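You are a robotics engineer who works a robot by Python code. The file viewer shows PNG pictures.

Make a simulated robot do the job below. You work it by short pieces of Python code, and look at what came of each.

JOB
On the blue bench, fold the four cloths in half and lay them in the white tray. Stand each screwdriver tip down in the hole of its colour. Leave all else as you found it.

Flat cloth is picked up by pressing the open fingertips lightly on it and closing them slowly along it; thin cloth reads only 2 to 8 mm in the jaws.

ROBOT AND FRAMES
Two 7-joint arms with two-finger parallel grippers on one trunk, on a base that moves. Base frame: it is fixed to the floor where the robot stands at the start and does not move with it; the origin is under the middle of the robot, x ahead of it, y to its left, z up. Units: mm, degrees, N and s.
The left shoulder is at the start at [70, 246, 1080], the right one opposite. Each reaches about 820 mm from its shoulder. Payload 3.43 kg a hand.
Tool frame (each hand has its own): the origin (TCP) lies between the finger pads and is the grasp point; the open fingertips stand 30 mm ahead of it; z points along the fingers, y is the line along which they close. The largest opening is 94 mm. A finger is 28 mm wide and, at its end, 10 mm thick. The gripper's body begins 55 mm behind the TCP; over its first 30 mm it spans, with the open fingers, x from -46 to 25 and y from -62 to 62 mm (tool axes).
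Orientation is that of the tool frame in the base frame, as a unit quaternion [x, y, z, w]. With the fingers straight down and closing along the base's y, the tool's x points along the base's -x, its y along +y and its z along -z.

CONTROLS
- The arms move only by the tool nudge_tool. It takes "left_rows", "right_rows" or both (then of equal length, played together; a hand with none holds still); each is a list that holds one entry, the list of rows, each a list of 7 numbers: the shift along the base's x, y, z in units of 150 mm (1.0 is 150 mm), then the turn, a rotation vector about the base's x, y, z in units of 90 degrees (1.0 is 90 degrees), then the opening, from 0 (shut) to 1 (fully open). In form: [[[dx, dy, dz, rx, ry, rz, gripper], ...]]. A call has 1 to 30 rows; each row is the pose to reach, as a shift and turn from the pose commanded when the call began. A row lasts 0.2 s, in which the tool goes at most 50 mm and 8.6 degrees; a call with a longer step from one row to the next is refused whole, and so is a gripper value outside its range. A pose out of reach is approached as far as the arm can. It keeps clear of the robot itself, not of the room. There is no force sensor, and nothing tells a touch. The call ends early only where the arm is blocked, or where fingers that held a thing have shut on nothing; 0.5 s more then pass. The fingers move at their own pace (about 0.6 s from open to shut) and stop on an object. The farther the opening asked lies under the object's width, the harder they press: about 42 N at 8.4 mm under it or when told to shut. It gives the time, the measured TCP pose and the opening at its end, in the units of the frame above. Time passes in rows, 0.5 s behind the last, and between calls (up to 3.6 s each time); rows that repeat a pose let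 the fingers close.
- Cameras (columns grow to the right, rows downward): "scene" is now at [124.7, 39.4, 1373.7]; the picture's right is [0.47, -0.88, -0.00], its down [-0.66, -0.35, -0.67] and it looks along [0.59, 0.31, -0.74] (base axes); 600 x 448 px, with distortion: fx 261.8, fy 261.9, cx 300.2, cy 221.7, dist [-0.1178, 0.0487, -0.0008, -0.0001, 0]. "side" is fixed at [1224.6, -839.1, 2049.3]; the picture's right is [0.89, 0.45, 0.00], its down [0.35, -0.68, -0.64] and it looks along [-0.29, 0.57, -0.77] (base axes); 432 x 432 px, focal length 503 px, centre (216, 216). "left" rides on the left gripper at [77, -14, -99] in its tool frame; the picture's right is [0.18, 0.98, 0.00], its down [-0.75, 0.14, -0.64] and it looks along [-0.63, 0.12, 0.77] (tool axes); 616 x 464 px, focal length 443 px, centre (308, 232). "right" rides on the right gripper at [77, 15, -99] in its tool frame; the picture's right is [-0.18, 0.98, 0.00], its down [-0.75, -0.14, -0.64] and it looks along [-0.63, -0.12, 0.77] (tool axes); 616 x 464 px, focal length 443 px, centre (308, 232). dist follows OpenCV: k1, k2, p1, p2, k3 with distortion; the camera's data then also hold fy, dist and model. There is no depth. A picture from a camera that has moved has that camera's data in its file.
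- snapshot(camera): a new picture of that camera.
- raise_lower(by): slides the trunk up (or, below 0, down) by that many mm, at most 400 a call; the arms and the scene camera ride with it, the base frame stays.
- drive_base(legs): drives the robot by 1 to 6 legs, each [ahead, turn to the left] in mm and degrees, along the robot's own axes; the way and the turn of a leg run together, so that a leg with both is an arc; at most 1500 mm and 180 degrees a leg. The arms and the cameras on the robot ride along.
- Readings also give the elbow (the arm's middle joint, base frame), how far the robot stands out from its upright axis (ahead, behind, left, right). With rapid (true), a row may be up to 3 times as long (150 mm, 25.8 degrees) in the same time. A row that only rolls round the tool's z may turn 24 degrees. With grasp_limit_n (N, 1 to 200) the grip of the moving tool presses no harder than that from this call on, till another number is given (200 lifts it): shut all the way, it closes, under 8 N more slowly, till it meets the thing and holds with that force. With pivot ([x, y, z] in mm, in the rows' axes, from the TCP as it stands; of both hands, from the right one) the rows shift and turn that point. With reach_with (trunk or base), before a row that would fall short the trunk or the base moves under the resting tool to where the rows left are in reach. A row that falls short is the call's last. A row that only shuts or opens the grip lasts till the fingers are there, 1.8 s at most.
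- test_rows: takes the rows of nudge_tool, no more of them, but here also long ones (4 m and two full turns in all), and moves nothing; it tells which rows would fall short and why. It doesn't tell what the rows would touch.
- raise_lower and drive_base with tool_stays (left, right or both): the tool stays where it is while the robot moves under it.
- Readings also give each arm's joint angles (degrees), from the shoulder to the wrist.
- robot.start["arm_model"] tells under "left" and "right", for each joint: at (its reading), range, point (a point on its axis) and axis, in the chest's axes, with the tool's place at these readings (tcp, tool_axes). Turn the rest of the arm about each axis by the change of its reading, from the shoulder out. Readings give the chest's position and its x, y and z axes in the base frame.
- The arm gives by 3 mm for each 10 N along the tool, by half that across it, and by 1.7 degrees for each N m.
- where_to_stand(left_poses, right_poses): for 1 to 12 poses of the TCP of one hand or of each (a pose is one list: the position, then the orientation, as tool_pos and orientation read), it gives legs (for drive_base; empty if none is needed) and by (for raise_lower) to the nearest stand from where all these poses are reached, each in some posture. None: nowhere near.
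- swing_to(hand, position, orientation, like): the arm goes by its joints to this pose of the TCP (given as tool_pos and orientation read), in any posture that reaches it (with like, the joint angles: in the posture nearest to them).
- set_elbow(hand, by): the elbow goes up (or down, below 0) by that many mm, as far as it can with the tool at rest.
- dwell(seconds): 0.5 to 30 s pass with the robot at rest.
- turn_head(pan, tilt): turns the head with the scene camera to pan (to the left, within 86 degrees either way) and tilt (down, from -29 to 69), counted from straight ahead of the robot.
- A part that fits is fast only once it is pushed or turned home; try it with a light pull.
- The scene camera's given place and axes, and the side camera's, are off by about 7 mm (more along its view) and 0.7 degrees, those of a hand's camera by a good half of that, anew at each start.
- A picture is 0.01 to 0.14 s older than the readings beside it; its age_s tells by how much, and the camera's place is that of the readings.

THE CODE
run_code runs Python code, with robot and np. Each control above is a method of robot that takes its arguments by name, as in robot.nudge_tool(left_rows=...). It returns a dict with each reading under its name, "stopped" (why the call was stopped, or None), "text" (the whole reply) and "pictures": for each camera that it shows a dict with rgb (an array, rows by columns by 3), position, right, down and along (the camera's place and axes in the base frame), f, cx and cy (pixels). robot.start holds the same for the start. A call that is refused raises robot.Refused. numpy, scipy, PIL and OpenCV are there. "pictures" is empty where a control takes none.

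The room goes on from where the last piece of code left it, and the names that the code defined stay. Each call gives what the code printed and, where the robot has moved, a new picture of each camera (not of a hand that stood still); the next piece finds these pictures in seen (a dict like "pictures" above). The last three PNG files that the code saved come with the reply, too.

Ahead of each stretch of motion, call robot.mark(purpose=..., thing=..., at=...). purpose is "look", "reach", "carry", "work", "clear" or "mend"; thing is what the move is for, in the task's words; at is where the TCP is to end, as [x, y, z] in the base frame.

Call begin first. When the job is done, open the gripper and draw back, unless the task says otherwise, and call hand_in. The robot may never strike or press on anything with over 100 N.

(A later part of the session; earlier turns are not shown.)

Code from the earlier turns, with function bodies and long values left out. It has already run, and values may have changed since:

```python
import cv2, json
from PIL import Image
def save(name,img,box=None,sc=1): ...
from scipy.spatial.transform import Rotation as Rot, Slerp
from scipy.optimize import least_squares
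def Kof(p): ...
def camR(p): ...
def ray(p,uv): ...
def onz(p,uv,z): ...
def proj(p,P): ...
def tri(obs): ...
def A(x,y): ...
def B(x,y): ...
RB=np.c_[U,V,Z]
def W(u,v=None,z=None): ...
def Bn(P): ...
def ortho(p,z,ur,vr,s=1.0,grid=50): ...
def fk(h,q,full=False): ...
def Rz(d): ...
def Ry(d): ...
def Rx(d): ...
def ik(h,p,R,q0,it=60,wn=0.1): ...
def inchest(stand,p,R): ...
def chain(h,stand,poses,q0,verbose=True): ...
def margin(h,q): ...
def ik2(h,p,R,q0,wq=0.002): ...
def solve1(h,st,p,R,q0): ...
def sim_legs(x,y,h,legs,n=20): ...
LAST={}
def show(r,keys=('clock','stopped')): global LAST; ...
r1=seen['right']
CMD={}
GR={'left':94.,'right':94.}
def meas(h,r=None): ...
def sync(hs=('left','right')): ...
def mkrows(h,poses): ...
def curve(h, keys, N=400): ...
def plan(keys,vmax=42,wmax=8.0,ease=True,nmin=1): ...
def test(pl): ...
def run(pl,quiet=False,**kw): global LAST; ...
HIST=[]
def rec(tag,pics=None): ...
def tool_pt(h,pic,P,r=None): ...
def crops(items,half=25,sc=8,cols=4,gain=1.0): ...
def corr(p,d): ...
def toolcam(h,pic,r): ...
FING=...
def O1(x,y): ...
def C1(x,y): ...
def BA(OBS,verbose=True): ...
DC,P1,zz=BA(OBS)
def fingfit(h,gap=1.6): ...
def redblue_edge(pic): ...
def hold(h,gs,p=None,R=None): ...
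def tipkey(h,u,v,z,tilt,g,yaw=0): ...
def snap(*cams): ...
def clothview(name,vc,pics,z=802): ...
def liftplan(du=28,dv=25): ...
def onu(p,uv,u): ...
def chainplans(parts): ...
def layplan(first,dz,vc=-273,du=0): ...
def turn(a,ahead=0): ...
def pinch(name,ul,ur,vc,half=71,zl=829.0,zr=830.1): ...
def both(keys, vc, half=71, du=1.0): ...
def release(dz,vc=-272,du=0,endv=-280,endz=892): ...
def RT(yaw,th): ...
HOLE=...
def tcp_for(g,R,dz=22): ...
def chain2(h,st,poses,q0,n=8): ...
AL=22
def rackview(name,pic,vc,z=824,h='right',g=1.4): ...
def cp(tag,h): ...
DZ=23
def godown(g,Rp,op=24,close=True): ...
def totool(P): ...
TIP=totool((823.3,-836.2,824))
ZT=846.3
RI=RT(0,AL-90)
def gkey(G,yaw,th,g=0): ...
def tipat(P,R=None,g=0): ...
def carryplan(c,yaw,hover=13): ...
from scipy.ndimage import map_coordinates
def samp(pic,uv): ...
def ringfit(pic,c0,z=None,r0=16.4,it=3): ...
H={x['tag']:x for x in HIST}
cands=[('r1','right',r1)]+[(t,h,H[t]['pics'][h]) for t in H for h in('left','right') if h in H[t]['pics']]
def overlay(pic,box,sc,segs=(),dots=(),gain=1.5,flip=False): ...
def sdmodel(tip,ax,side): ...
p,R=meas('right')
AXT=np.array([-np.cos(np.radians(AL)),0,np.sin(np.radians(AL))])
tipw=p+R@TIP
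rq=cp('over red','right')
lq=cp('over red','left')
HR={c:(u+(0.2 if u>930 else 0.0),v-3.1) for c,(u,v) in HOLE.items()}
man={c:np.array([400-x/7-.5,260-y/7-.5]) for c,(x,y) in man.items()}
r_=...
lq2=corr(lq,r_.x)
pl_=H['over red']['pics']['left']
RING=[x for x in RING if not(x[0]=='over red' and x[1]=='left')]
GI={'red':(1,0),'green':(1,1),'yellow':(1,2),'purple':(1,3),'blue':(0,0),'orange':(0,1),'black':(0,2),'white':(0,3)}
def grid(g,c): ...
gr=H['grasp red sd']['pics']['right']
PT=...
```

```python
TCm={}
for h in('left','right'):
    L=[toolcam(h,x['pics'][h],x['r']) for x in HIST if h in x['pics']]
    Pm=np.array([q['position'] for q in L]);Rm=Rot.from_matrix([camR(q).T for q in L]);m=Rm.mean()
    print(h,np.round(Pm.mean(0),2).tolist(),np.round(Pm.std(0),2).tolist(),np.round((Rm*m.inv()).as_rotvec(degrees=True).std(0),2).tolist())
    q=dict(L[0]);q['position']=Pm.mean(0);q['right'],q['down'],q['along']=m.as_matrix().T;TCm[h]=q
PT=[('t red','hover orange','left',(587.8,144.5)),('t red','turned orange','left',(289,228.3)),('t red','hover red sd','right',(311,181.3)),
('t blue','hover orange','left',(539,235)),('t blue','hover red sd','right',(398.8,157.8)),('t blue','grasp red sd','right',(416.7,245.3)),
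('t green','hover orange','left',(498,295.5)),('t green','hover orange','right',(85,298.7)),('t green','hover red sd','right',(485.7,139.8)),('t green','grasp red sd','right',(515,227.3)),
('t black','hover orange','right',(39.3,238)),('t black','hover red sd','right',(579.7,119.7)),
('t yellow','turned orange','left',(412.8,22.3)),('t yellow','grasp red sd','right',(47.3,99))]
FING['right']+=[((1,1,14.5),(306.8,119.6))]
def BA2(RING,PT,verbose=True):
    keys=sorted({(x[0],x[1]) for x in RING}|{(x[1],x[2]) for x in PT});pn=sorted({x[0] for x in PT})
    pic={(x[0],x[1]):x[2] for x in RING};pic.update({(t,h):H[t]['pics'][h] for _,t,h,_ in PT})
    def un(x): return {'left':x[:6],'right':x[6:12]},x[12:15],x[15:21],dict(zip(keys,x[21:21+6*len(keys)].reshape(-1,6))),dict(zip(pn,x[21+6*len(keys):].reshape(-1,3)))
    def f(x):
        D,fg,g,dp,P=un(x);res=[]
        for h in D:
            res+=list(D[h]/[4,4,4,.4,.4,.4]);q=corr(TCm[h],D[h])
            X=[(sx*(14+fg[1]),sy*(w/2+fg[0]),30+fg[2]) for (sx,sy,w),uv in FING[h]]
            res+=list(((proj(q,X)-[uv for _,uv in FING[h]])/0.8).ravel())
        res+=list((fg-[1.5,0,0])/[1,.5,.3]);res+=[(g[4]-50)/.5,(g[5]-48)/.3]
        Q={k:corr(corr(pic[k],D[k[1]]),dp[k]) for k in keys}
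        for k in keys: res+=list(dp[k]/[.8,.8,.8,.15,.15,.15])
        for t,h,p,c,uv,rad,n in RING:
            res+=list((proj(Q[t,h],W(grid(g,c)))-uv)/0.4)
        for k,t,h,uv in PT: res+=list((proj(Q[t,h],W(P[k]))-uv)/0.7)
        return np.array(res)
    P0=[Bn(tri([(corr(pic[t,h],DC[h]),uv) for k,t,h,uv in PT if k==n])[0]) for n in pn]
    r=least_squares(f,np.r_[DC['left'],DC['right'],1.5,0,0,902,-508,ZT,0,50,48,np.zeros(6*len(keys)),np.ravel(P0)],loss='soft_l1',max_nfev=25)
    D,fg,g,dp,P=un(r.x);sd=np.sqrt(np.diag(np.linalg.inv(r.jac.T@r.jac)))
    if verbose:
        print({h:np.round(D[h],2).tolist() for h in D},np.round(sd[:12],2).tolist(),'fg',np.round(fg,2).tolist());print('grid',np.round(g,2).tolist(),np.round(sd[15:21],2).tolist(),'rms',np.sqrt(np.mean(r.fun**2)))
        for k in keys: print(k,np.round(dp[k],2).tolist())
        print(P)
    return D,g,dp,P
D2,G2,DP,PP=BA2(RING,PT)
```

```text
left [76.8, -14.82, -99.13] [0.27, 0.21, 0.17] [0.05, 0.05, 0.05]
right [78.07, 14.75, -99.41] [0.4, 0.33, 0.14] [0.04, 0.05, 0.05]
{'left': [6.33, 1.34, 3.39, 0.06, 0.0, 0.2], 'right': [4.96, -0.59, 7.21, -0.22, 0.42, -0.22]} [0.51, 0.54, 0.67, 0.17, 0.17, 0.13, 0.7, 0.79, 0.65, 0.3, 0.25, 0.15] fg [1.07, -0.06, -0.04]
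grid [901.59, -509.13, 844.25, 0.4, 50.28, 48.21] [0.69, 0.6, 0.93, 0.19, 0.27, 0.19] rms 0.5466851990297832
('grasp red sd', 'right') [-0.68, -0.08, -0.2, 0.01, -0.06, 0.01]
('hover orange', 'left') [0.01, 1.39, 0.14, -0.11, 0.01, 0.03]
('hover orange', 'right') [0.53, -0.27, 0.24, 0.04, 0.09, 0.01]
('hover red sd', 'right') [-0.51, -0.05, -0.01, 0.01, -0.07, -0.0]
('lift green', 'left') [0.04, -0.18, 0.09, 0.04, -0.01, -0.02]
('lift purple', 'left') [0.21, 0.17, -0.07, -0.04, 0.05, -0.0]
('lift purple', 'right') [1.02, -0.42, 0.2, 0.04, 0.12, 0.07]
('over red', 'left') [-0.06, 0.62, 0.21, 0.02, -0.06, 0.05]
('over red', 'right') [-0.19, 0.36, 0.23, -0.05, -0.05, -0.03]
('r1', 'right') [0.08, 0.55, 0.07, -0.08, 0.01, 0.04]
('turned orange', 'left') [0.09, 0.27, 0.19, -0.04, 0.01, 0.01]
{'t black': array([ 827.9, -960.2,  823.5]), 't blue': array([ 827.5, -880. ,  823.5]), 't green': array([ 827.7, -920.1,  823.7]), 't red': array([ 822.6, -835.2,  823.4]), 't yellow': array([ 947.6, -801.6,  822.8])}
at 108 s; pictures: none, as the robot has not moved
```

```python
DC.update(D2);ZT=G2[2];HOLE={c:tuple(grid(G2,c)[:2]) for c in GI};print({c:np.round(v,1).tolist() for c,v in HOLE.items()})
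rq=corr(cp('over red','right'),DP['over red','right']);LQ=corr(cp('over red','left'),DP['over red','left'])
# tool pose that belongs to this picture
def toolfrom(q,h='right'):
    t=corr(TCm[h],DC[h]);Rw=camR(q).T@camR(t);return Bn(q['position']-Rw@t['position']),RB.T@Rw
pT,RTm=toolfrom(rq);print('tool by picture',pT,'by reading',meas('right')[0],'cmd',CMD['right'][0])
def edgepts(pic,a,b,n=20,w=4):
    a=np.array(a,float);b=np.array(b,float);d=(b-a)/np.linalg.norm(b-a);nn=np.array([-d[1],d[0]]);out=[];ss=np.arange(-w,w+.01,.25)
    for t in np.linspace(0,1,n):
        c=a+(b-a)*t;pr=sum(samp(pic,c+k*d+ss[:,None]*nn) for k in(-1,0,1))
        g=np.linalg.norm(pr[4:]-pr[:-4],axis=1);g=np.maximum(g-0.5*g.max(),0);out.append(c+nn*(g@ss[2:-2])/g.sum())
    return np.array(out)
E={3:np.vstack([edgepts(rq,(232.5,106),(241.5,128),8,2.5),edgepts(rq,(277,208),(293,238),8,3)]),0:edgepts(rq,(294.5,98),(304,132),10,3),1:edgepts(rq,(280,124),(294,165),10,3)}
print({k:v[[0,-1]].tolist() for k,v in E.items()})
def linedist(q,A_,B_,uv):
    a,b=proj(q,W(A_)),proj(q,W(B_));d=(b-a)/np.linalg.norm(b-a);return (uv-a)@np.array([-d[1],d[0]])
ltip=np.array([400-456/7-.5,260-869/7-.5]);lsh=np.array([[400-499/7-.5,260-590/7-.5],[400-470/7-.5,260-780/7-.5]])
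def model(x):
    ax=RTm@Rot.from_rotvec(np.radians(x[3]*np.array([0,1,0])+x[4]*np.cross(AXT,[0,1,0]))).apply(AXT)
    s=RTm[:,1]-ax*(ax@RTm[:,1]);s/=np.linalg.norm(s);return pT+RTm@x[:3],ax,s,np.cross(ax,s)
def f(x,lat=3):
    tip,ax,s,o=model(x);res=[]
    vs=[x[6]*(np.cos(np.radians(60*k+x[5]))*s+np.sin(np.radians(60*k+x[5]))*o) for k in range(6)]
    for k,uv in E.items():
        ds=[linedist(rq,tip-ax*36+v,tip-ax*110+v,uv) for v in vs];res+=list(min(ds,key=lambda d:np.abs(d).mean())/1.0)
    res+=list((proj(LQ,W(tip))-ltip)/[.3,.8]);res+=list(linedist(LQ,tip,tip-ax*35,lsh)/.4)
    res+=list((x[:3]-TIP)/[1.5,lat,1.5])+[x[3]/.7,x[4]/1,x[5]/3,(x[6]-8)/.3]
    return np.array(res)
r_=least_squares(f,np.r_[TIP,0,0,0,8]);print(np.round(r_.x,2).tolist(),np.round(np.sqrt(np.diag(np.linalg.inv(r_.jac.T@r_.jac))),2).tolist(),np.round(r_.fun,1))
print('tip',model(r_.x)[0],'hole',HOLE['red'],'nominal',pT+RTm@TIP)
def onv(p,uv,v):
    d=Bn(ray(p,uv));o=Bn(p['position']);return o+d*(v-o[1])/d[1]
print('left ray at nominal v',onv(LQ,ltip,(pT+RTm@TIP)[1]))
```

```text
{'red': [951.9, -508.8], 'green': [952.2, -557.0], 'yellow': [952.5, -605.2], 'purple': [952.9, -653.4], 'blue': [901.6, -509.1], 'orange': [901.9, -557.3], 'black': [902.3, -605.5], 'white': [902.6, -653.8]}
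tool by picture [ 928.6 -506.3  942.8] by reading [ 929.3 -506.2  944. ] cmd [ 929.8 -506.   944. ]
{3: [[231.73817012176767, 106.31165767745868], [295.0262143684795, 236.91935233681093]], 0: [[295.0035618569131, 97.85929889292134], [304.0747309140734, 131.97911930342065]], 1: [[279.8213811087676, 124.06099181651838], [293.0627320510096, 165.3200427142894]]}
[-70.36, 1.37, 52.13, 0.84, 0.57, 2.33, 7.94] [0.55, 0.24, 0.28, 0.47, 0.21, 0.7, 0.1] [ 0.4  0.2  0.1  0.2 -0.1 -0.   0.  -0.3 -1.9 -1.8 -2.1 -1.   1.6  1.4  1.3  2.5  0.3  0.3  0.2  0.1  0.1 -0.1 -0.2 -0.3 -0.3 -0.   0.5  0.2  0.1  0.   0.
 -0.1 -0.1 -0.3 -0.2 -0.5 -0.6 -0.2  0.7  0.   0.   0.5  0.2  1.2  0.6  0.8 -0.2]
tip [ 950.5 -507.5  858. ] hole (np.float64(951.8756513360967), np.float64(-508.7772218972573)) nominal [ 950.2 -506.2  858.1]
left ray at nominal v [ 949.9 -506.2  858.4]
at 108 s; pictures: none, as the robot has not moved
```

```python
p0=CMD['right'][0].copy();sh=np.array([1.6,-1.7,0])
r=run({'right':[(p0+sh+[0,0,dz],RI,0) for dz in(-5,-11,-15,-19)]})
def leftview(name,pic=None,box=(200,70,400,220),sc=7,segs=(),dots=(),gain=1.3):
    q=dict(LQ);q['rgb']=(pic or snap('left')['left'])['rgb']
    Image.fromarray(overlay(q,box,sc,segs,dots,gain=gain,flip=True)).save(name);return q
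q=leftview('a.png',box=(280,85,390,175),sc=11)
```

```text
t 109.4 stopped None | base [588.4, -162.0, 48.1] chest [589.6, -162.2, 1078.7]
   left uvz [ 826.1 -318.   935.4] zax [0.292, -0.705, -0.646] xax [-0.243, 0.598, -0.763] w 92.5 q [124.1, 56.1, 46.9, 112.7, -25.5, -36.9, -47.8]
   right uvz [ 931.7 -507.7  925.1] zax [0.927, 0.001, -0.374] xax [0.374, 0.0, 0.927] w 14.5 q [110.4, 24.5, 56.1, 113.5, -124.5, -93.7, -34.3]
   dev right [ 0.3 -0.   0.1] [ 0.  -0.   0.1]
at 109 s; pictures: scene, right, side, a.png
```

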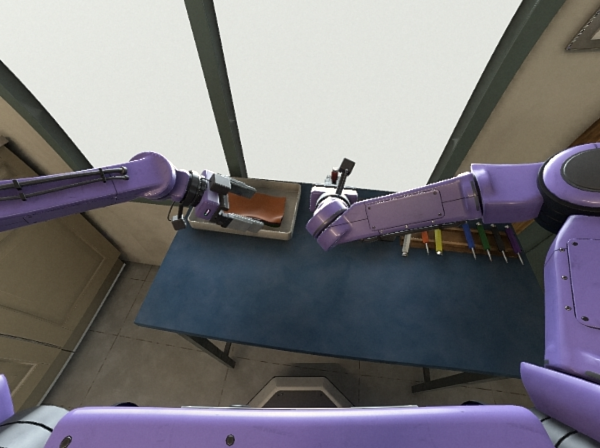

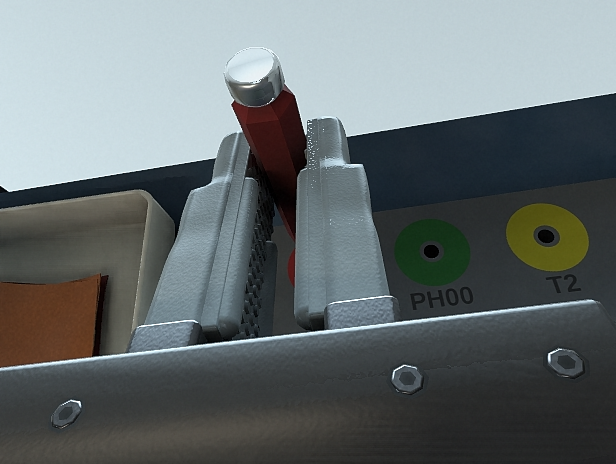

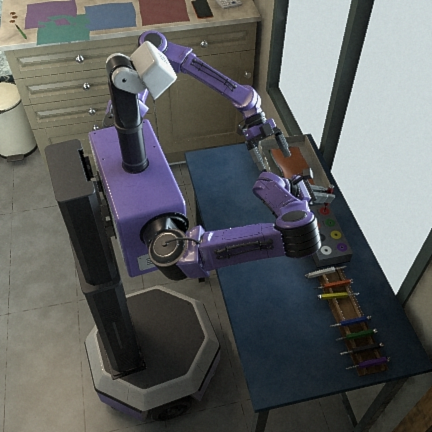

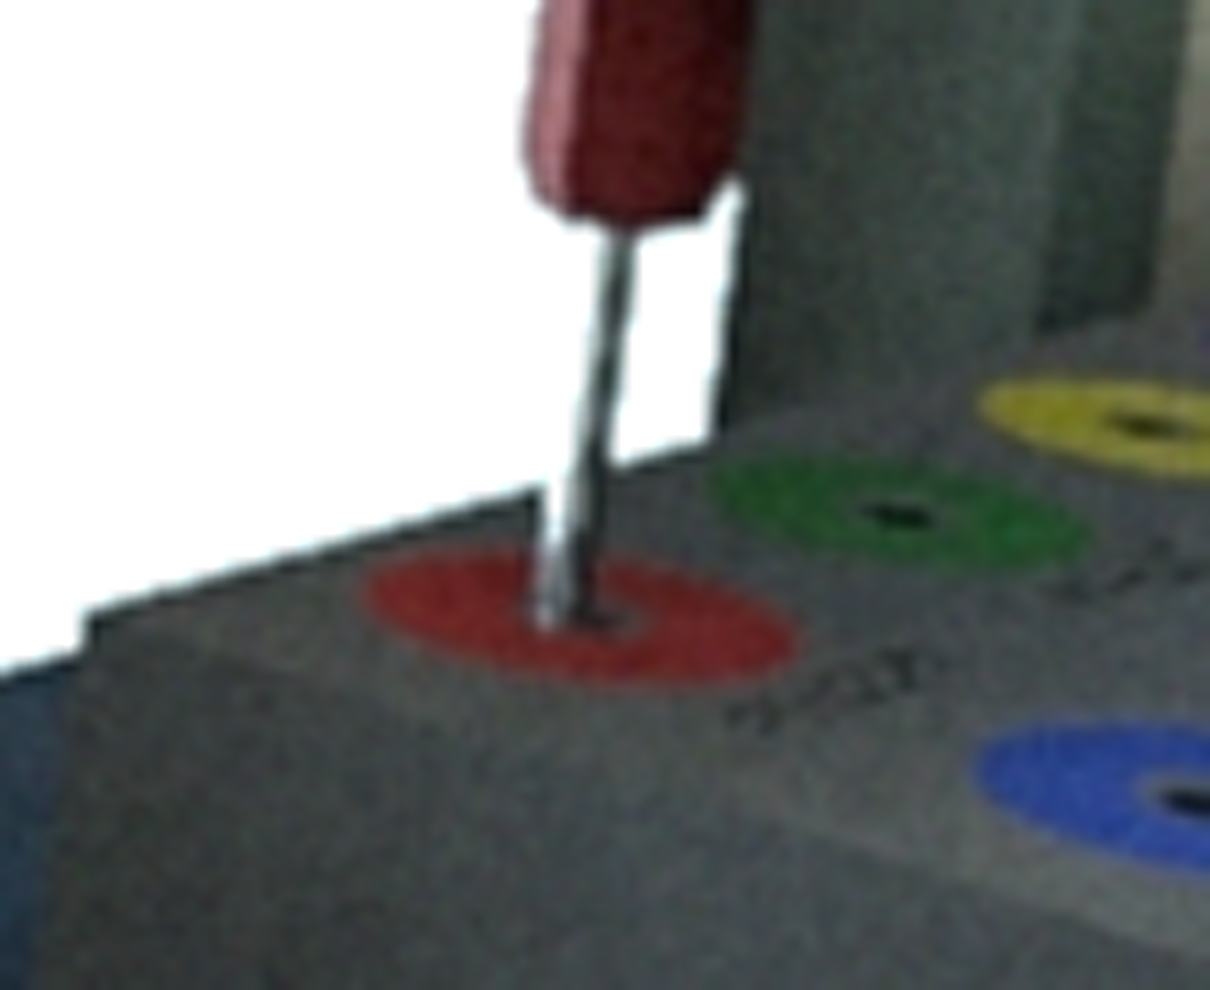

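```python
rec('in red')
p0=CMD['right'][0].copy()+[-0.7,-0.2,0]
r=run({'right':[(p0+[0,0,dz],RI,0) for dz in(-5,-11,-17,-22,-25,-26.5)]})
q=leftview('a.png',box=(270,85,400,220),sc=8)
```

```text
t 110.8 stopped None | base [588.4, -162.0, 48.1] chest [589.6, -162.3, 1078.6]
   left uvz [ 826.1 -318.   935.4] zax [0.292, -0.705, -0.646] xax [-0.243, 0.598, -0.763] w 92.5 q [124.1, 56.1, 46.9, 112.7, -25.5, -36.9, -47.8]
   right uvz [ 931.1 -508.3  899. ] zax [0.927, 0.001, -0.374] xax [0.374, 0.0, 0.927] w 14.5 q [107.2, 23.4, 54.7, 112.1, -127.4, -94.2, -31.9]
   dev right [ 0.4 -0.4  0.5] [ 0.  -0.   0.1]
at 111 s; pictures: scene, right, side, a.png
```

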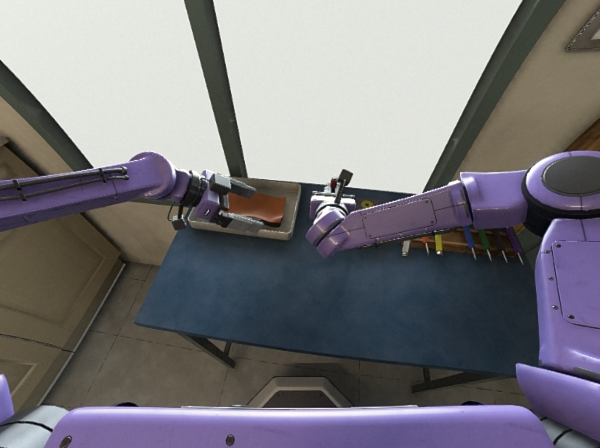

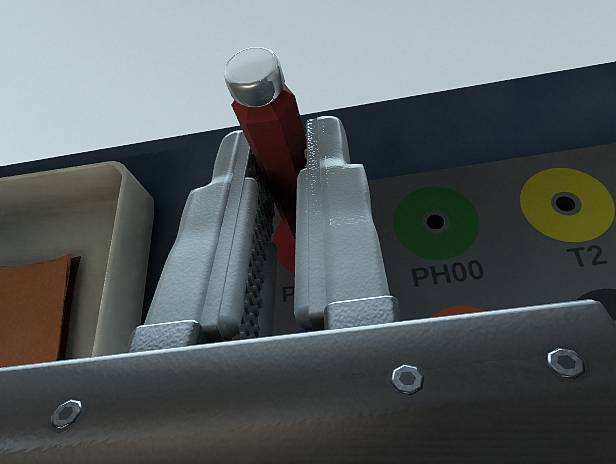

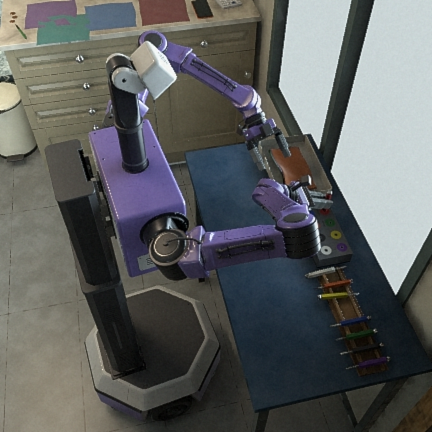

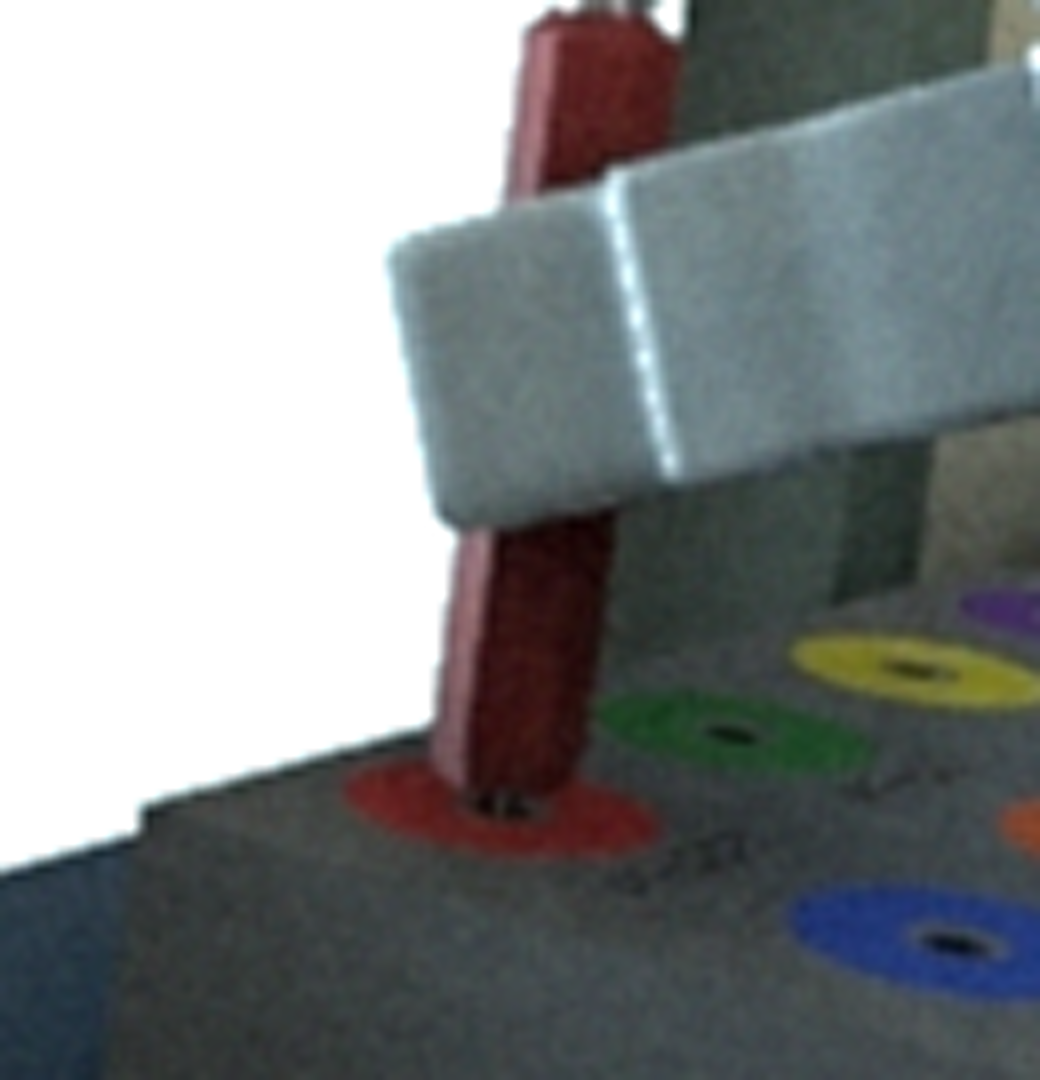

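```python
rec('down red')
print([ (c,ringfit(cp2,HOLE[c],r0=16)) for cp2 in [corr(seen['right'],DC['right'])] for c in('green','yellow')])
def letgo(name,drop=2.0,back=34):
    p,R=CMD['right'];p=p+[0,0,-drop]
    robot.mark(purpose='clear',thing=name+' screwdriver',at=W(p+[-back,0,8]).tolist())
    rows=([(p,R,0)] if drop>0 else [])+[(p,R,25),(p+[-8,0,1],R,25),(p+[-22,0,4],R,25),(p+[-back,0,8],R,25)]
    return run({'right':rows})
def topick(name,G,yaw,hov=34,op=24):
    p,R=CMD['right'];G0=p+DZ*R[:,2];f=lambda s:G0[1]+(G[1]-G0[1])*s
    ks=[gkey((G0[0]-6,f(0.2),max(G0[2]+14,912)),0,-54,op),gkey((0.35*G0[0]+0.65*G[0]-10,f(0.72),910),yaw*.6,-8,op),gkey((G[0],G[1],G[2]+hov),yaw,AL,op)]
    pl=plan({'right':ks},vmax=44);t=test(pl)
    if 'every row' in t['text']:
        robot.mark(purpose='reach',thing=name+' screwdriver',at=W(tcp_for(G,RT(yaw,AL),DZ)).tolist())
        return run(pl)
r=letgo('red')
r=topick('green',(899,-920.2,823.6),0)
pc=snap('left','right');rec('hover green sd',pc)
rackview('a.png',pc['right'],-920,823.6);q=leftview('b.png',pc['left'],box=(200,70,400,240),sc=5)
```

```text
[('green', (array([ 952.8, -557.8]), np.float64(16.181703365334055), 89, np.float64(0.042652506236987305))), ('yellow', (array([ 953. , -606.3]), np.float64(16.19667504183237), 78, np.float64(0.04377529541417762)))]
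t 112.7 stopped None | base [588.4, -162.0, 48.1] chest [589.6, -162.3, 1078.8]
   left uvz [ 826.1 -318.   935.3] zax [0.29, -0.706, -0.646] xax [-0.243, 0.599, -0.764] w 92.5 q [124.0, 56.1, 46.9, 112.7, -25.5, -36.9, -47.8]
   right uvz [ 896.6 -508.2  904.8] zax [0.927, 0.001, -0.374] xax [0.374, 0.0, 0.927] w 24.6 q [107.8, 24.1, 55.8, 118.6, -123.7, -101.5, -27.4]
   dev right [-0.2 -0.3  0.3] [ 0.  -0.   0.1]
13 rows: every row is in reach
t 115.7 stopped None | base [588.4, -162.0, 48.1] chest [589.5, -162.4, 1078.3]
   left uvz [ 826.  -318.1  935.4] zax [0.291, -0.705, -0.646] xax [-0.242, 0.599, -0.763] w 92.5 q [124.1, 56.1, 46.9, 112.7, -25.5, -37.0, -47.7]
   right uvz [ 907.4 -920.7  879.2] zax [-0.374, 0.001, -0.928] xax [0.928, -0.0, -0.374] w 24.6 q [114.0, 55.1, 44.8, 63.8, -22.8, -118.6, -132.2]
   dev right [-0.3 -0.5  0.3] [ 0.1 -0.1 -0. ]
at 116 s; pictures: scene, right, side, a.png, b.png
```

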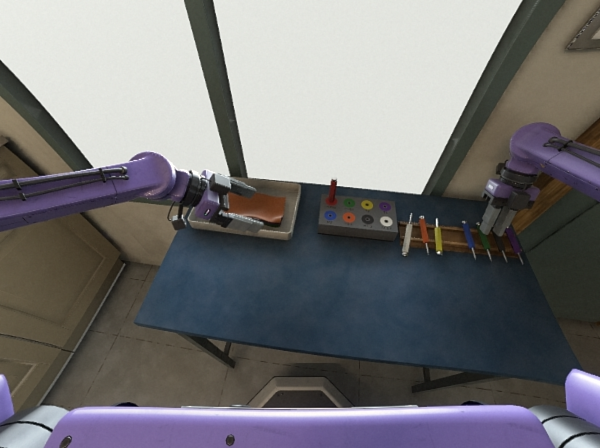

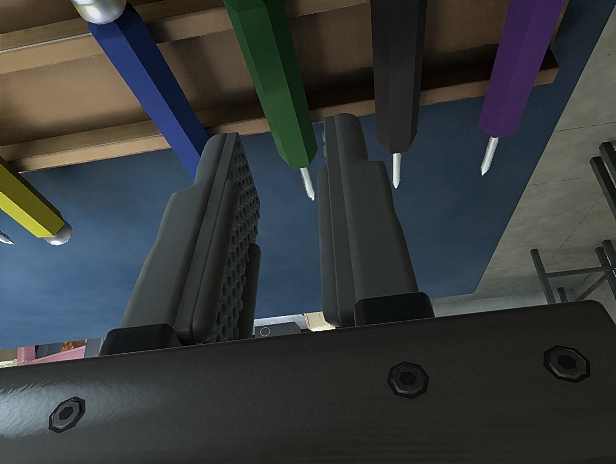

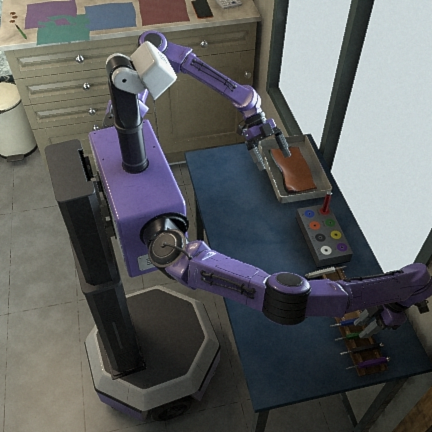

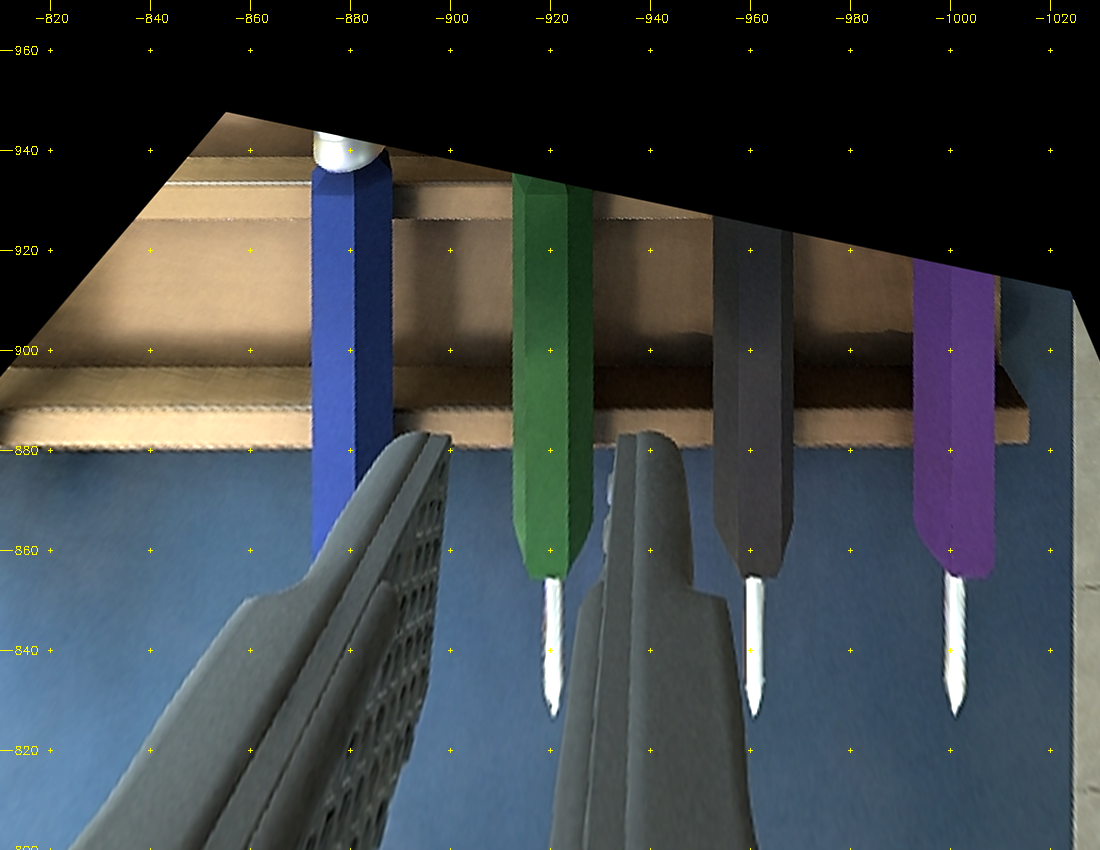

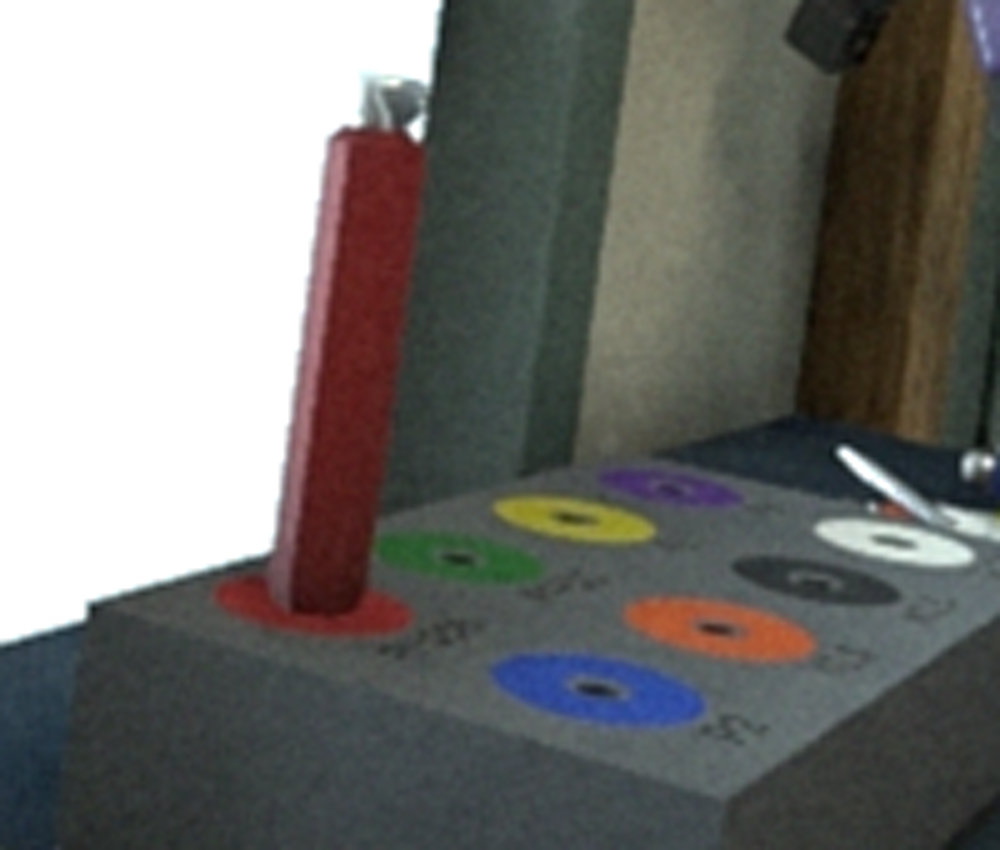

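```python
OFF=np.array([1.0,0.7,0])
def carryplan(c,yaw,hover=8):
    p,R=CMD['right'];G=p+DZ*R[:,2];hu,hv=HOLE[c]
    end=tipat(np.array([hu,hv,ZT+hover])+OFF);zG=(end[0]+DZ*RI[:,2])[2]
    f=lambda s:G[1]+(hv-G[1])*s
    ks=[(p+[0,0,32],R,0),gkey((G[0]+0.1*(hu-G[0]),f(0.22),912),yaw*0.6,-5),gkey((G[0]+0.6*(hu-G[0])-6,f(0.66),zG+17),yaw*0.2,-46),(end[0]+[0,-4,12],RI,0),end]
    return plan({'right':ks},vmax=42)
def checkview(c,name='a.png'):
    pc=snap('left','right');rec('over '+c,pc)
    p,R=meas('right');tip=p+R@TIP;hp=np.array([*HOLE[c],ZT]);uv=proj(LQ,W(hp));x,y=int(uv[0]),int(uv[1])
    box=(x-34,y-14,x+34,y+76);q=dict(LQ);q['rgb']=pc['left']['rgb']
    segs=[(hp,hp+[0,0,4],(0,255,0)),(hp+[0,0,47],hp+[0,0,62],(0,255,0))]+[(hp+[0,0,z]+s*np.array([.9,.43,0])*4,hp+[0,0,z]+s*np.array([.9,.43,0])*8,(0,255,0)) for z in(0,8,20,35) for s in(1,-1)]
    a=overlay(q,box,11,segs,[],gain=1.4,flip=True)
    rq=corr(pc['right'],DC['right']);pT,Rm=toolfrom(rq)
    b=overlay(rq,(190,30,370,277),4,sdmodel(pT+Rm@(TIP+[0,1.37,0]),Rm@Rot.from_rotvec(np.radians(.57*np.cross(AXT,[0,1,0]))).apply(AXT),Rm[:,1])[:7],[(hp,(255,0,255))],gain=1.8)
    Image.fromarray(np.hstack([a[:988],b])).save(name)
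    print('tip by reading',tip,'hole',hp)
    for k in HOLE:
        u_=proj(rq,W(*HOLE[k],ZT))
        if 0<u_[0]<616 and u_[1]<320:
            f=ringfit(rq,HOLE[k],r0=16)
            if f and 15.3<f[1]<17 and f[3]<.3: print('ring',k,np.round(f[0]-HOLE[k],2).tolist(),f[2])
    return pc
def pickcarry(c,G,yaw,tipw):
    global TIP
    r=godown(G,RT(yaw,AL))
    if not 11<LAST['right_gripper_width']<17: print('grip?');return
    TIP=totool(tipw);print('tip in tool',TIP);TIP[1]=0
    pl=carryplan(c,yaw);t=test(pl)
    if 'every row' in t['text']:
        robot.mark(purpose='carry',thing=c+' screwdriver to the '+c+' hole',at=W(tipat((*HOLE[c],ZT-33))[0]).tolist())
        run(pl);return checkview(c)
pc=pickcarry('green',(899,-920.5,823.6),0,(827,-920.5,823.6))
```

```text
dev at grasp [ 0.2 -0.8  0.1] None
t 118.2 stopped None | base [588.4, -162.0, 48.1] chest [589.6, -162.3, 1078.3]
   left uvz [ 826.  -318.1  935.4] zax [0.292, -0.705, -0.646] xax [-0.243, 0.598, -0.763] w 92.5 q [124.1, 56.1, 46.9, 112.7, -25.5, -37.0, -47.8]
   right uvz [ 908.3 -920.7  844.7] zax [-0.372, 0.001, -0.928] xax [0.928, -0.002, -0.372] w 14.7 q [109.5, 54.4, 45.0, 62.7, -25.7, -112.8, -135.9]
   dev right [ 0.5 -0.5 -0.2] [ 0.  -0.1 -0.1]
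tip in tool [-67.6   0.   49.8]
14 rows: every row is in reach
t 121.5 stopped None | base [588.4, -162.0, 48.1] chest [589.8, -162.5, 1078.4]
   left uvz [ 826.1 -318.3  935.5] zax [0.291, -0.705, -0.646] xax [-0.242, 0.599, -0.763] w 92.5 q [124.1, 56.1, 46.9, 112.7, -25.5, -37.0, -47.8]
   right uvz [ 931.8 -556.3  933.9] zax [0.927, -0.0, -0.375] xax [0.375, -0.002, 0.927] w 14.5 q [112.3, 34.8, 54.7, 119.9, -128.9, -91.3, -38.0]
   dev right [-0.5 -0.   0.3] [ 0.1  0.  -0.1]
tip by reading [ 952.7 -556.2  852.6] hole [ 952.2 -557.   844.3]
ring yellow [0.12, -0.53] 90
ring purple [0.13, -0.68] 88
at 122 s; pictures: scene, right, side, a.png
```

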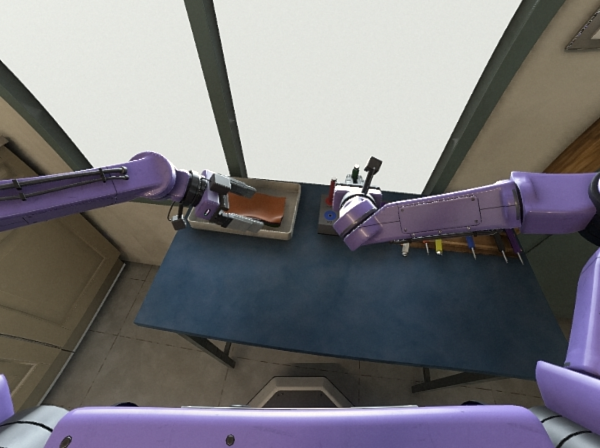

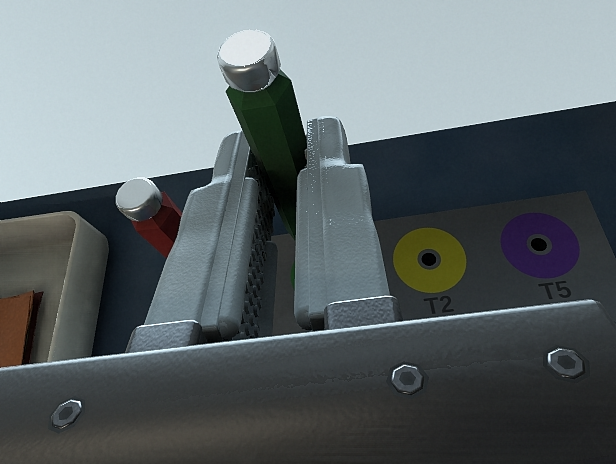

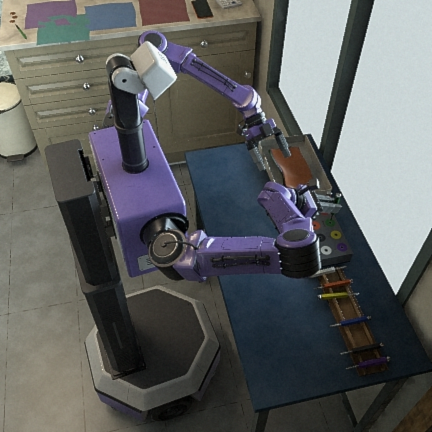

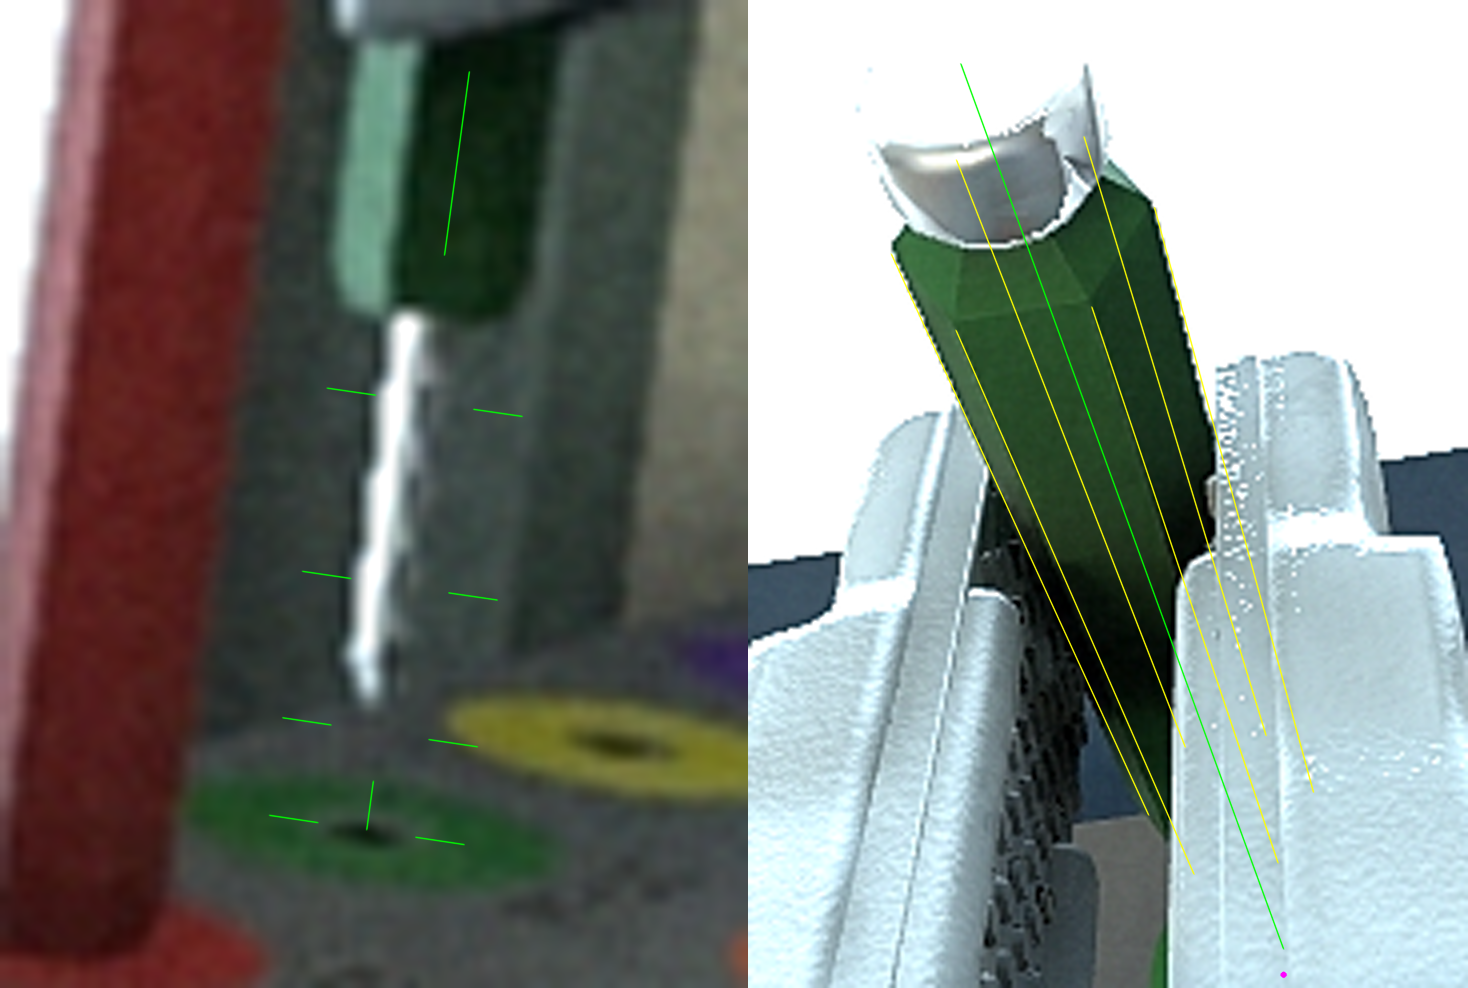

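```python
def insert(c,sh,hgt):
    p0=CMD['right'][0]+[sh[0],sh[1],0];R=CMD['right'][1]
    r=run({'right':[(p0+[0,0,dz],R,0) for dz in(-3,-hgt,-hgt-5)]},quiet=True)
    d=meas('right')[0]-CMD['right'][0];print('dev 5 mm in',d)
    if r['stopped'] or np.abs(d).max()>1.3: return False
    r=run({'right':[(p0+[0,0,-hgt-dz],R,0) for dz in(11,19,26,30.5,32.5)]},quiet=True)
    d=meas('right')[0]-CMD['right'][0];print('dev down',d)
    pc=snap('left');rec('down '+c,pc);leftview('b.png',pc['left'],box=(200,70,400,240),sc=5)
    return not r['stopped'] and np.abs(d).max()<2
STAND=['red'];LYING={'yellow':((829,-788.5,824),(947.6,-801.6,823)),'purple':((949,-1000.8,823.6),(827,-1000.8,823.6)),'blue':((949,-880.3,823.6),(827,-880.3,823.6)),'orange':((949,-759.5,823.6),(827,-759.5,823.6)),'black':((949,-960.5,823.6),(827,-960.5,823.6)),'white':((829,-704,809),(941,-722,849))}
def boxpts(x,y,z,n=5):
    g=np.meshgrid(*[np.linspace(a,b,n) for a,b in(x,y,z)]);return np.c_[[a.ravel() for a in g]].T
def handpts(g):
    w=max(g,14.5)/2+1
    return {'finger':np.vstack([boxpts((-14,14),(s*w,s*(w+10)),(13,30),4) for s in(1,-1)]+[boxpts((-14,14),(s*w,s*(w+17)),(-55,13),6) for s in(1,-1)]),
      'body':np.vstack([boxpts((-25,25),(-62,62),(-115,-55),9),boxpts((-48,-20),(-25,25),(-115,-55),5),boxpts((-45,45),(-45,45),(-230,-115),6)]),'cam':boxpts((60,105),(-3,38),(-130,-82),4)}
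def segd(P,a,b):
    a=np.array(a,float);d=np.array(b)-a;t=np.clip((P-a)@d/(d@d),0,1);return np.linalg.norm(P-a-t[:,None]*d,axis=1)
def boxd(P,lo,hi):
    q=np.maximum(np.array(lo)-P,P-np.array(hi));return np.linalg.norm(np.maximum(q,0),axis=1)+np.minimum(q.max(1),0)
def clear(pl,held=False,skip=(),lim=25):
    out={};rows=[(CMD['right'][0],CMD['right'][1],GR['right'])]+pl['right']
    for i in range(1,len(rows)):
      for s in(.5,1):
        p=rows[i-1][0]*(1-s)+rows[i][0]*s;R=Slerp([0,1],Rot.from_matrix([rows[i-1][1],rows[i][1]]))(s).as_matrix();parts=handpts(rows[i][2])
        if held: parts['sd']=TIP-AXT*np.linspace(0,122,25)[:,None]
        for k,X in parts.items():
            P=p+X@R.T;ex=np.where(np.linspace(0,122,25)>33,8,2) if k=='sd' else 0
            ds={'bench':P[:,2]-801-ex,'wall':1058-P[:,0]-ex,'block':boxd(P,(875,-681,800),(979,-481,ZT))-ex,'rack':boxd(P,(860,-1018,800),(940,-696,817))-ex}
            for c in STAND: ds['st '+c]=segd(P,(*HOLE[c],ZT),(*HOLE[c],ZT+88))-8-ex
            for c,(a,b) in LYING.items():
                if c not in skip: ds['ly '+c]=segd(P,a,b)-8-ex
            for o,d in ds.items():
                if d.min()<lim and d.min()<out.get((k,o),(1e9,))[0]: out[k,o]=(round(float(d.min()),1),i)
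    print('near:',out)
ok=insert('green',(-0.7,-0.3),9.3)
if ok:
    r=letgo('green',drop=0);STAND.append('green')
    def rolled(pitch,roll,yaw=0): return RT(yaw,pitch)@Rz(roll)
    print(np.round(rolled(-45,90)[:,0],2))
    Gy=np.array([868,-792.8,823.8]);Ry_=RT(173.7,AL)
    pl=plan({'right':[(np.array([870,-610,925]),rolled(-60,35),24),(np.array([858,-700,925]),rolled(-43,105,-3),22),(tcp_for(Gy+[0,0,36],Ry_,DZ),Ry_,21)]},vmax=44,wmax=8.4)
    clear(pl);t=test(pl)
```

```text
dev 5 mm in [ 0.2 -0.4  0.2]
dev down [-0.4 -0.1  0.3]
t 125.8 stopped None | base [588.4, -162.0, 48.1] chest [589.6, -162.2, 1077.8]
   left uvz [ 826.1 -318.   935.3] zax [0.29, -0.706, -0.646] xax [-0.243, 0.599, -0.764] w 92.5 q [124.2, 56.1, 46.9, 112.7, -25.4, -37.0, -47.7]
   right uvz [ 897.7 -556.7  899.6] zax [0.927, -0.003, -0.375] xax [0.375, -0.002, 0.927] w 24.6 q [108.7, 33.6, 52.6, 124.3, -130.3, -98.9, -29.7]
   dev right [ 0.  -0.1 -0.2] [ 0.1  0.  -0.2]
[ 0. -1.  0.]
near: {('finger', 'st green'): (17.4, 1), ('finger', 'ly orange'): (18.7, 24), ('finger', 'ly yellow'): (18.9, 24)}
24 rows: right hand would fall short: row 23, 24 (row 23: joint 3, 7 at its end (1 is at the shoulder); short by 3.0 mm and 99.0 degrees; another posture of the arm reaches the last pose; with reach_with the robot looks for a place from which the rows are in reach)
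at 126 s; pictures: scene, right, side, b.png
```

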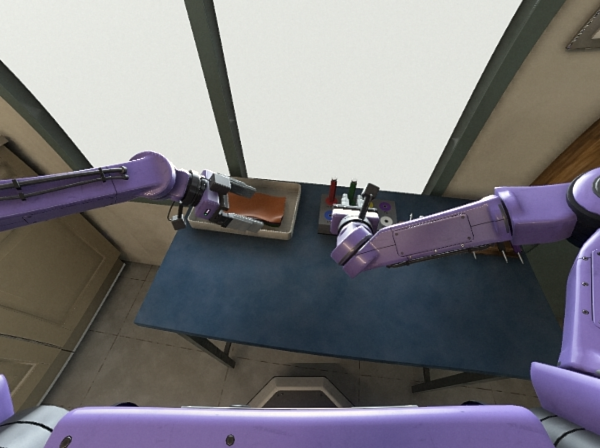

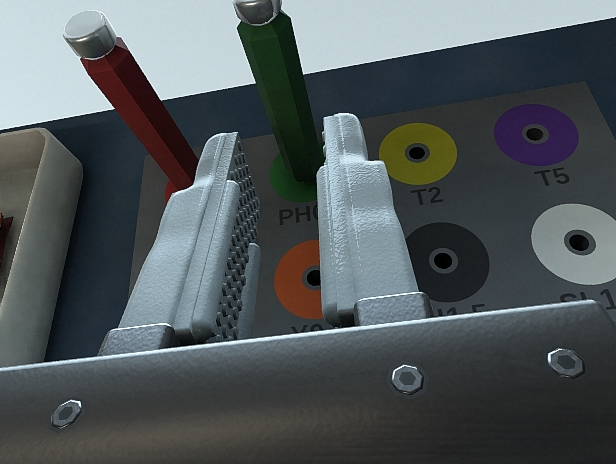

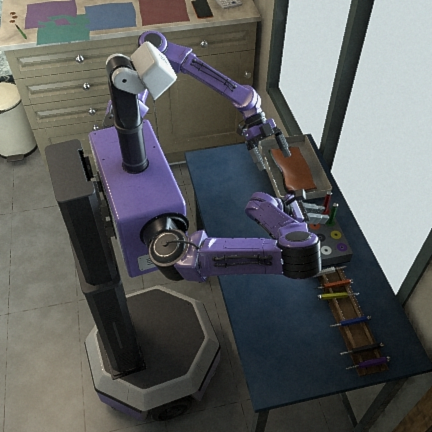

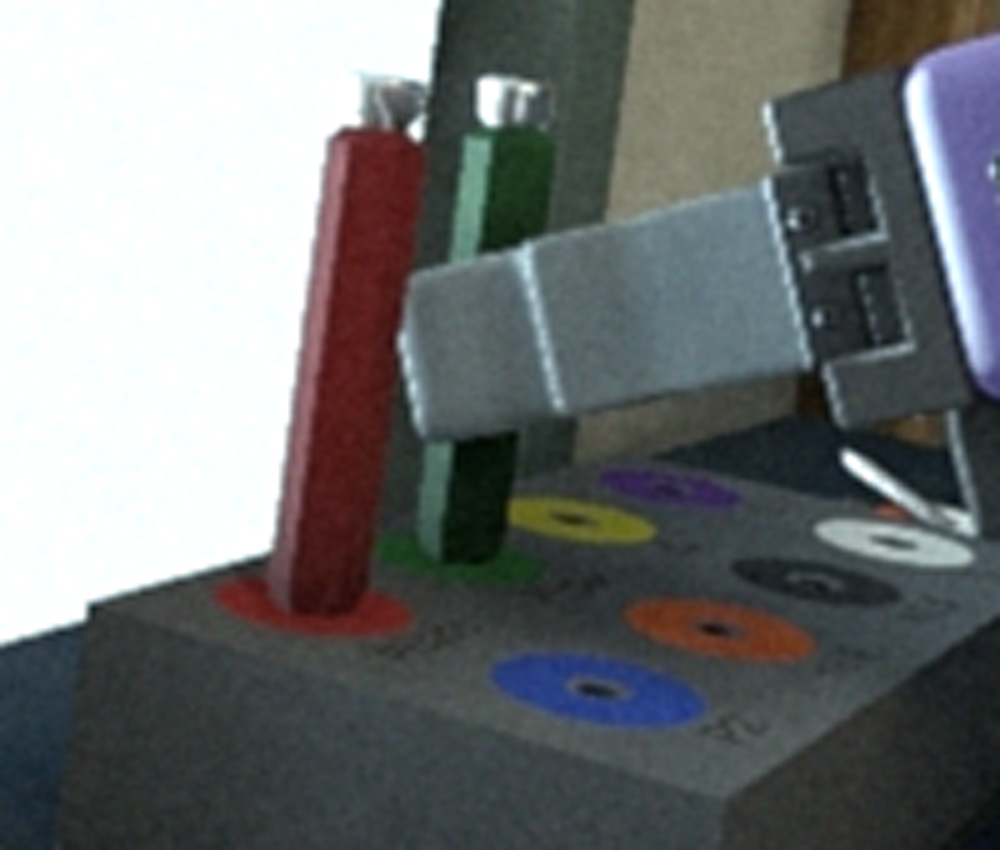

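```python
st=(344.5,-505,7.8,1078)
q=chain2('right',st,[(p,R) for p,R,g in pl['right'][2::3]],LAST['right_joint angles'],n=2)
end=(tcp_for(Gy+[0,0,36],Ry_,DZ),Ry_,21)
alts={'A':[(np.array([875,-615,925]),RT(-25,-48),24),(np.array([862,-715,925]),RT(-100,-15),22),end],
'B':[(np.array([880,-610,925]),rolled(-52,35),24),(np.array([875,-700,925]),rolled(-25,105,-3),22),end],
'C':[(np.array([875,-615,925]),RT(-10,-45),24),(np.array([870,-715,925]),RT(-90,0),22),end]}
PLs={}
for k,ks in alts.items():
    PLs[k]=plan({'right':ks},vmax=44,wmax=8.4);print(k,end=' ')
    if len(PLs[k]['right'])<=30: test(PLs[k])
    else: print(len(PLs[k]['right']),robot.test_rows(right_rows=mkrows('right',PLs[k]['right'][1::2]+PLs[k]['right'][-1:]))['text'])
    clear(PLs[k])
```

```text
[ 878.5 -588.5  918.8] q [ 109.9   44.4   56.5  131.8 -126.8  -97.7  -18.1] step 6 err 0.0 elbow [ 686.6 -893.1 1139.3]
[ 867.3 -623.   925. ] q [ 109.7   54.8   59.9  136.2 -123.   -95.2   -3.5] step 8 err 0.0 elbow [ 657.6 -934.3 1127.6]
[ 861.7 -654.1  925. ] q [ 109.4   61.9   62.9  137.5 -116.5  -94.4   12.8] step 8 err 0.0 elbow [ 633.8 -959.1 1118.4]
[ 858.5 -683.5  925. ] q [ 109.8   69.7   65.3  137.7 -110.2  -90.5   26. ] step 7 err 0.0 elbow [ 604.2 -982.5 1109.1]
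[ 858.  -712.8  923.9] q [ 110.5   75.3   66.9  136.2 -102.9  -89.1   40.7] step 8 err 0.0 elbow [ 581.  -996.7 1102.3]
[ 858.1 -741.7  914. ] q [110.8  77.8  67.1 132.9 -95.1 -91.   58.5] step 9 err 0.0 elbow [  570.1 -1002.4  1098.5]
[ 858.6 -770.1  897. ] q [110.3  80.9  66.7 128.5 -88.7 -89.5  73.5] step 8 err 0.0 elbow [  556.8 -1008.7  1092.3]
[ 859.4 -791.9  881.1] q [109.5  83.6  66.1 124.6 -84.3 -86.5  83.5] step 5 err 0.0 elbow [  545.1 -1013.4  1086.6]
A 26 rows: right hand would fall short: row 25, 26 (row 25: joint 3, 7 at its end (1 is at the shoulder); short by 2.0 mm and 97.0 degrees; another posture of the arm reaches the last pose; with reach_with the robot looks for a place from which the rows are in reach)
near: {('finger', 'st green'): (16.6, 1), ('finger', 'ly orange'): (18.7, 26), ('finger', 'ly yellow'): (18.9, 26)}
B 25 rows: right hand would fall short: row 24, 25 (row 24: joint 3, 7 at its end (1 is at the shoulder); short by 3.0 mm and 100.0 degrees; another posture of the arm reaches the last pose; with reach_with the robot looks for a place from which the rows are in reach)
near: {('finger', 'st green'): (16.4, 1), ('finger', 'ly orange'): (18.7, 25), ('finger', 'ly yellow'): (18.9, 25)}
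C 27 rows: right hand would fall short: row 26, 27 (row 26: joint 3, 7 at its end (1 is at the shoulder); short by 2.0 mm and 99.0 degrees; another posture of the arm reaches the last pose; with reach_with the robot looks for a place from which the rows are in reach)
near: {('finger', 'st green'): (17.0, 1), ('finger', 'ly yellow'): (18.9, 27), ('finger', 'ly orange'): (18.7, 27)}
at 126 s; pictures: scene, side
```

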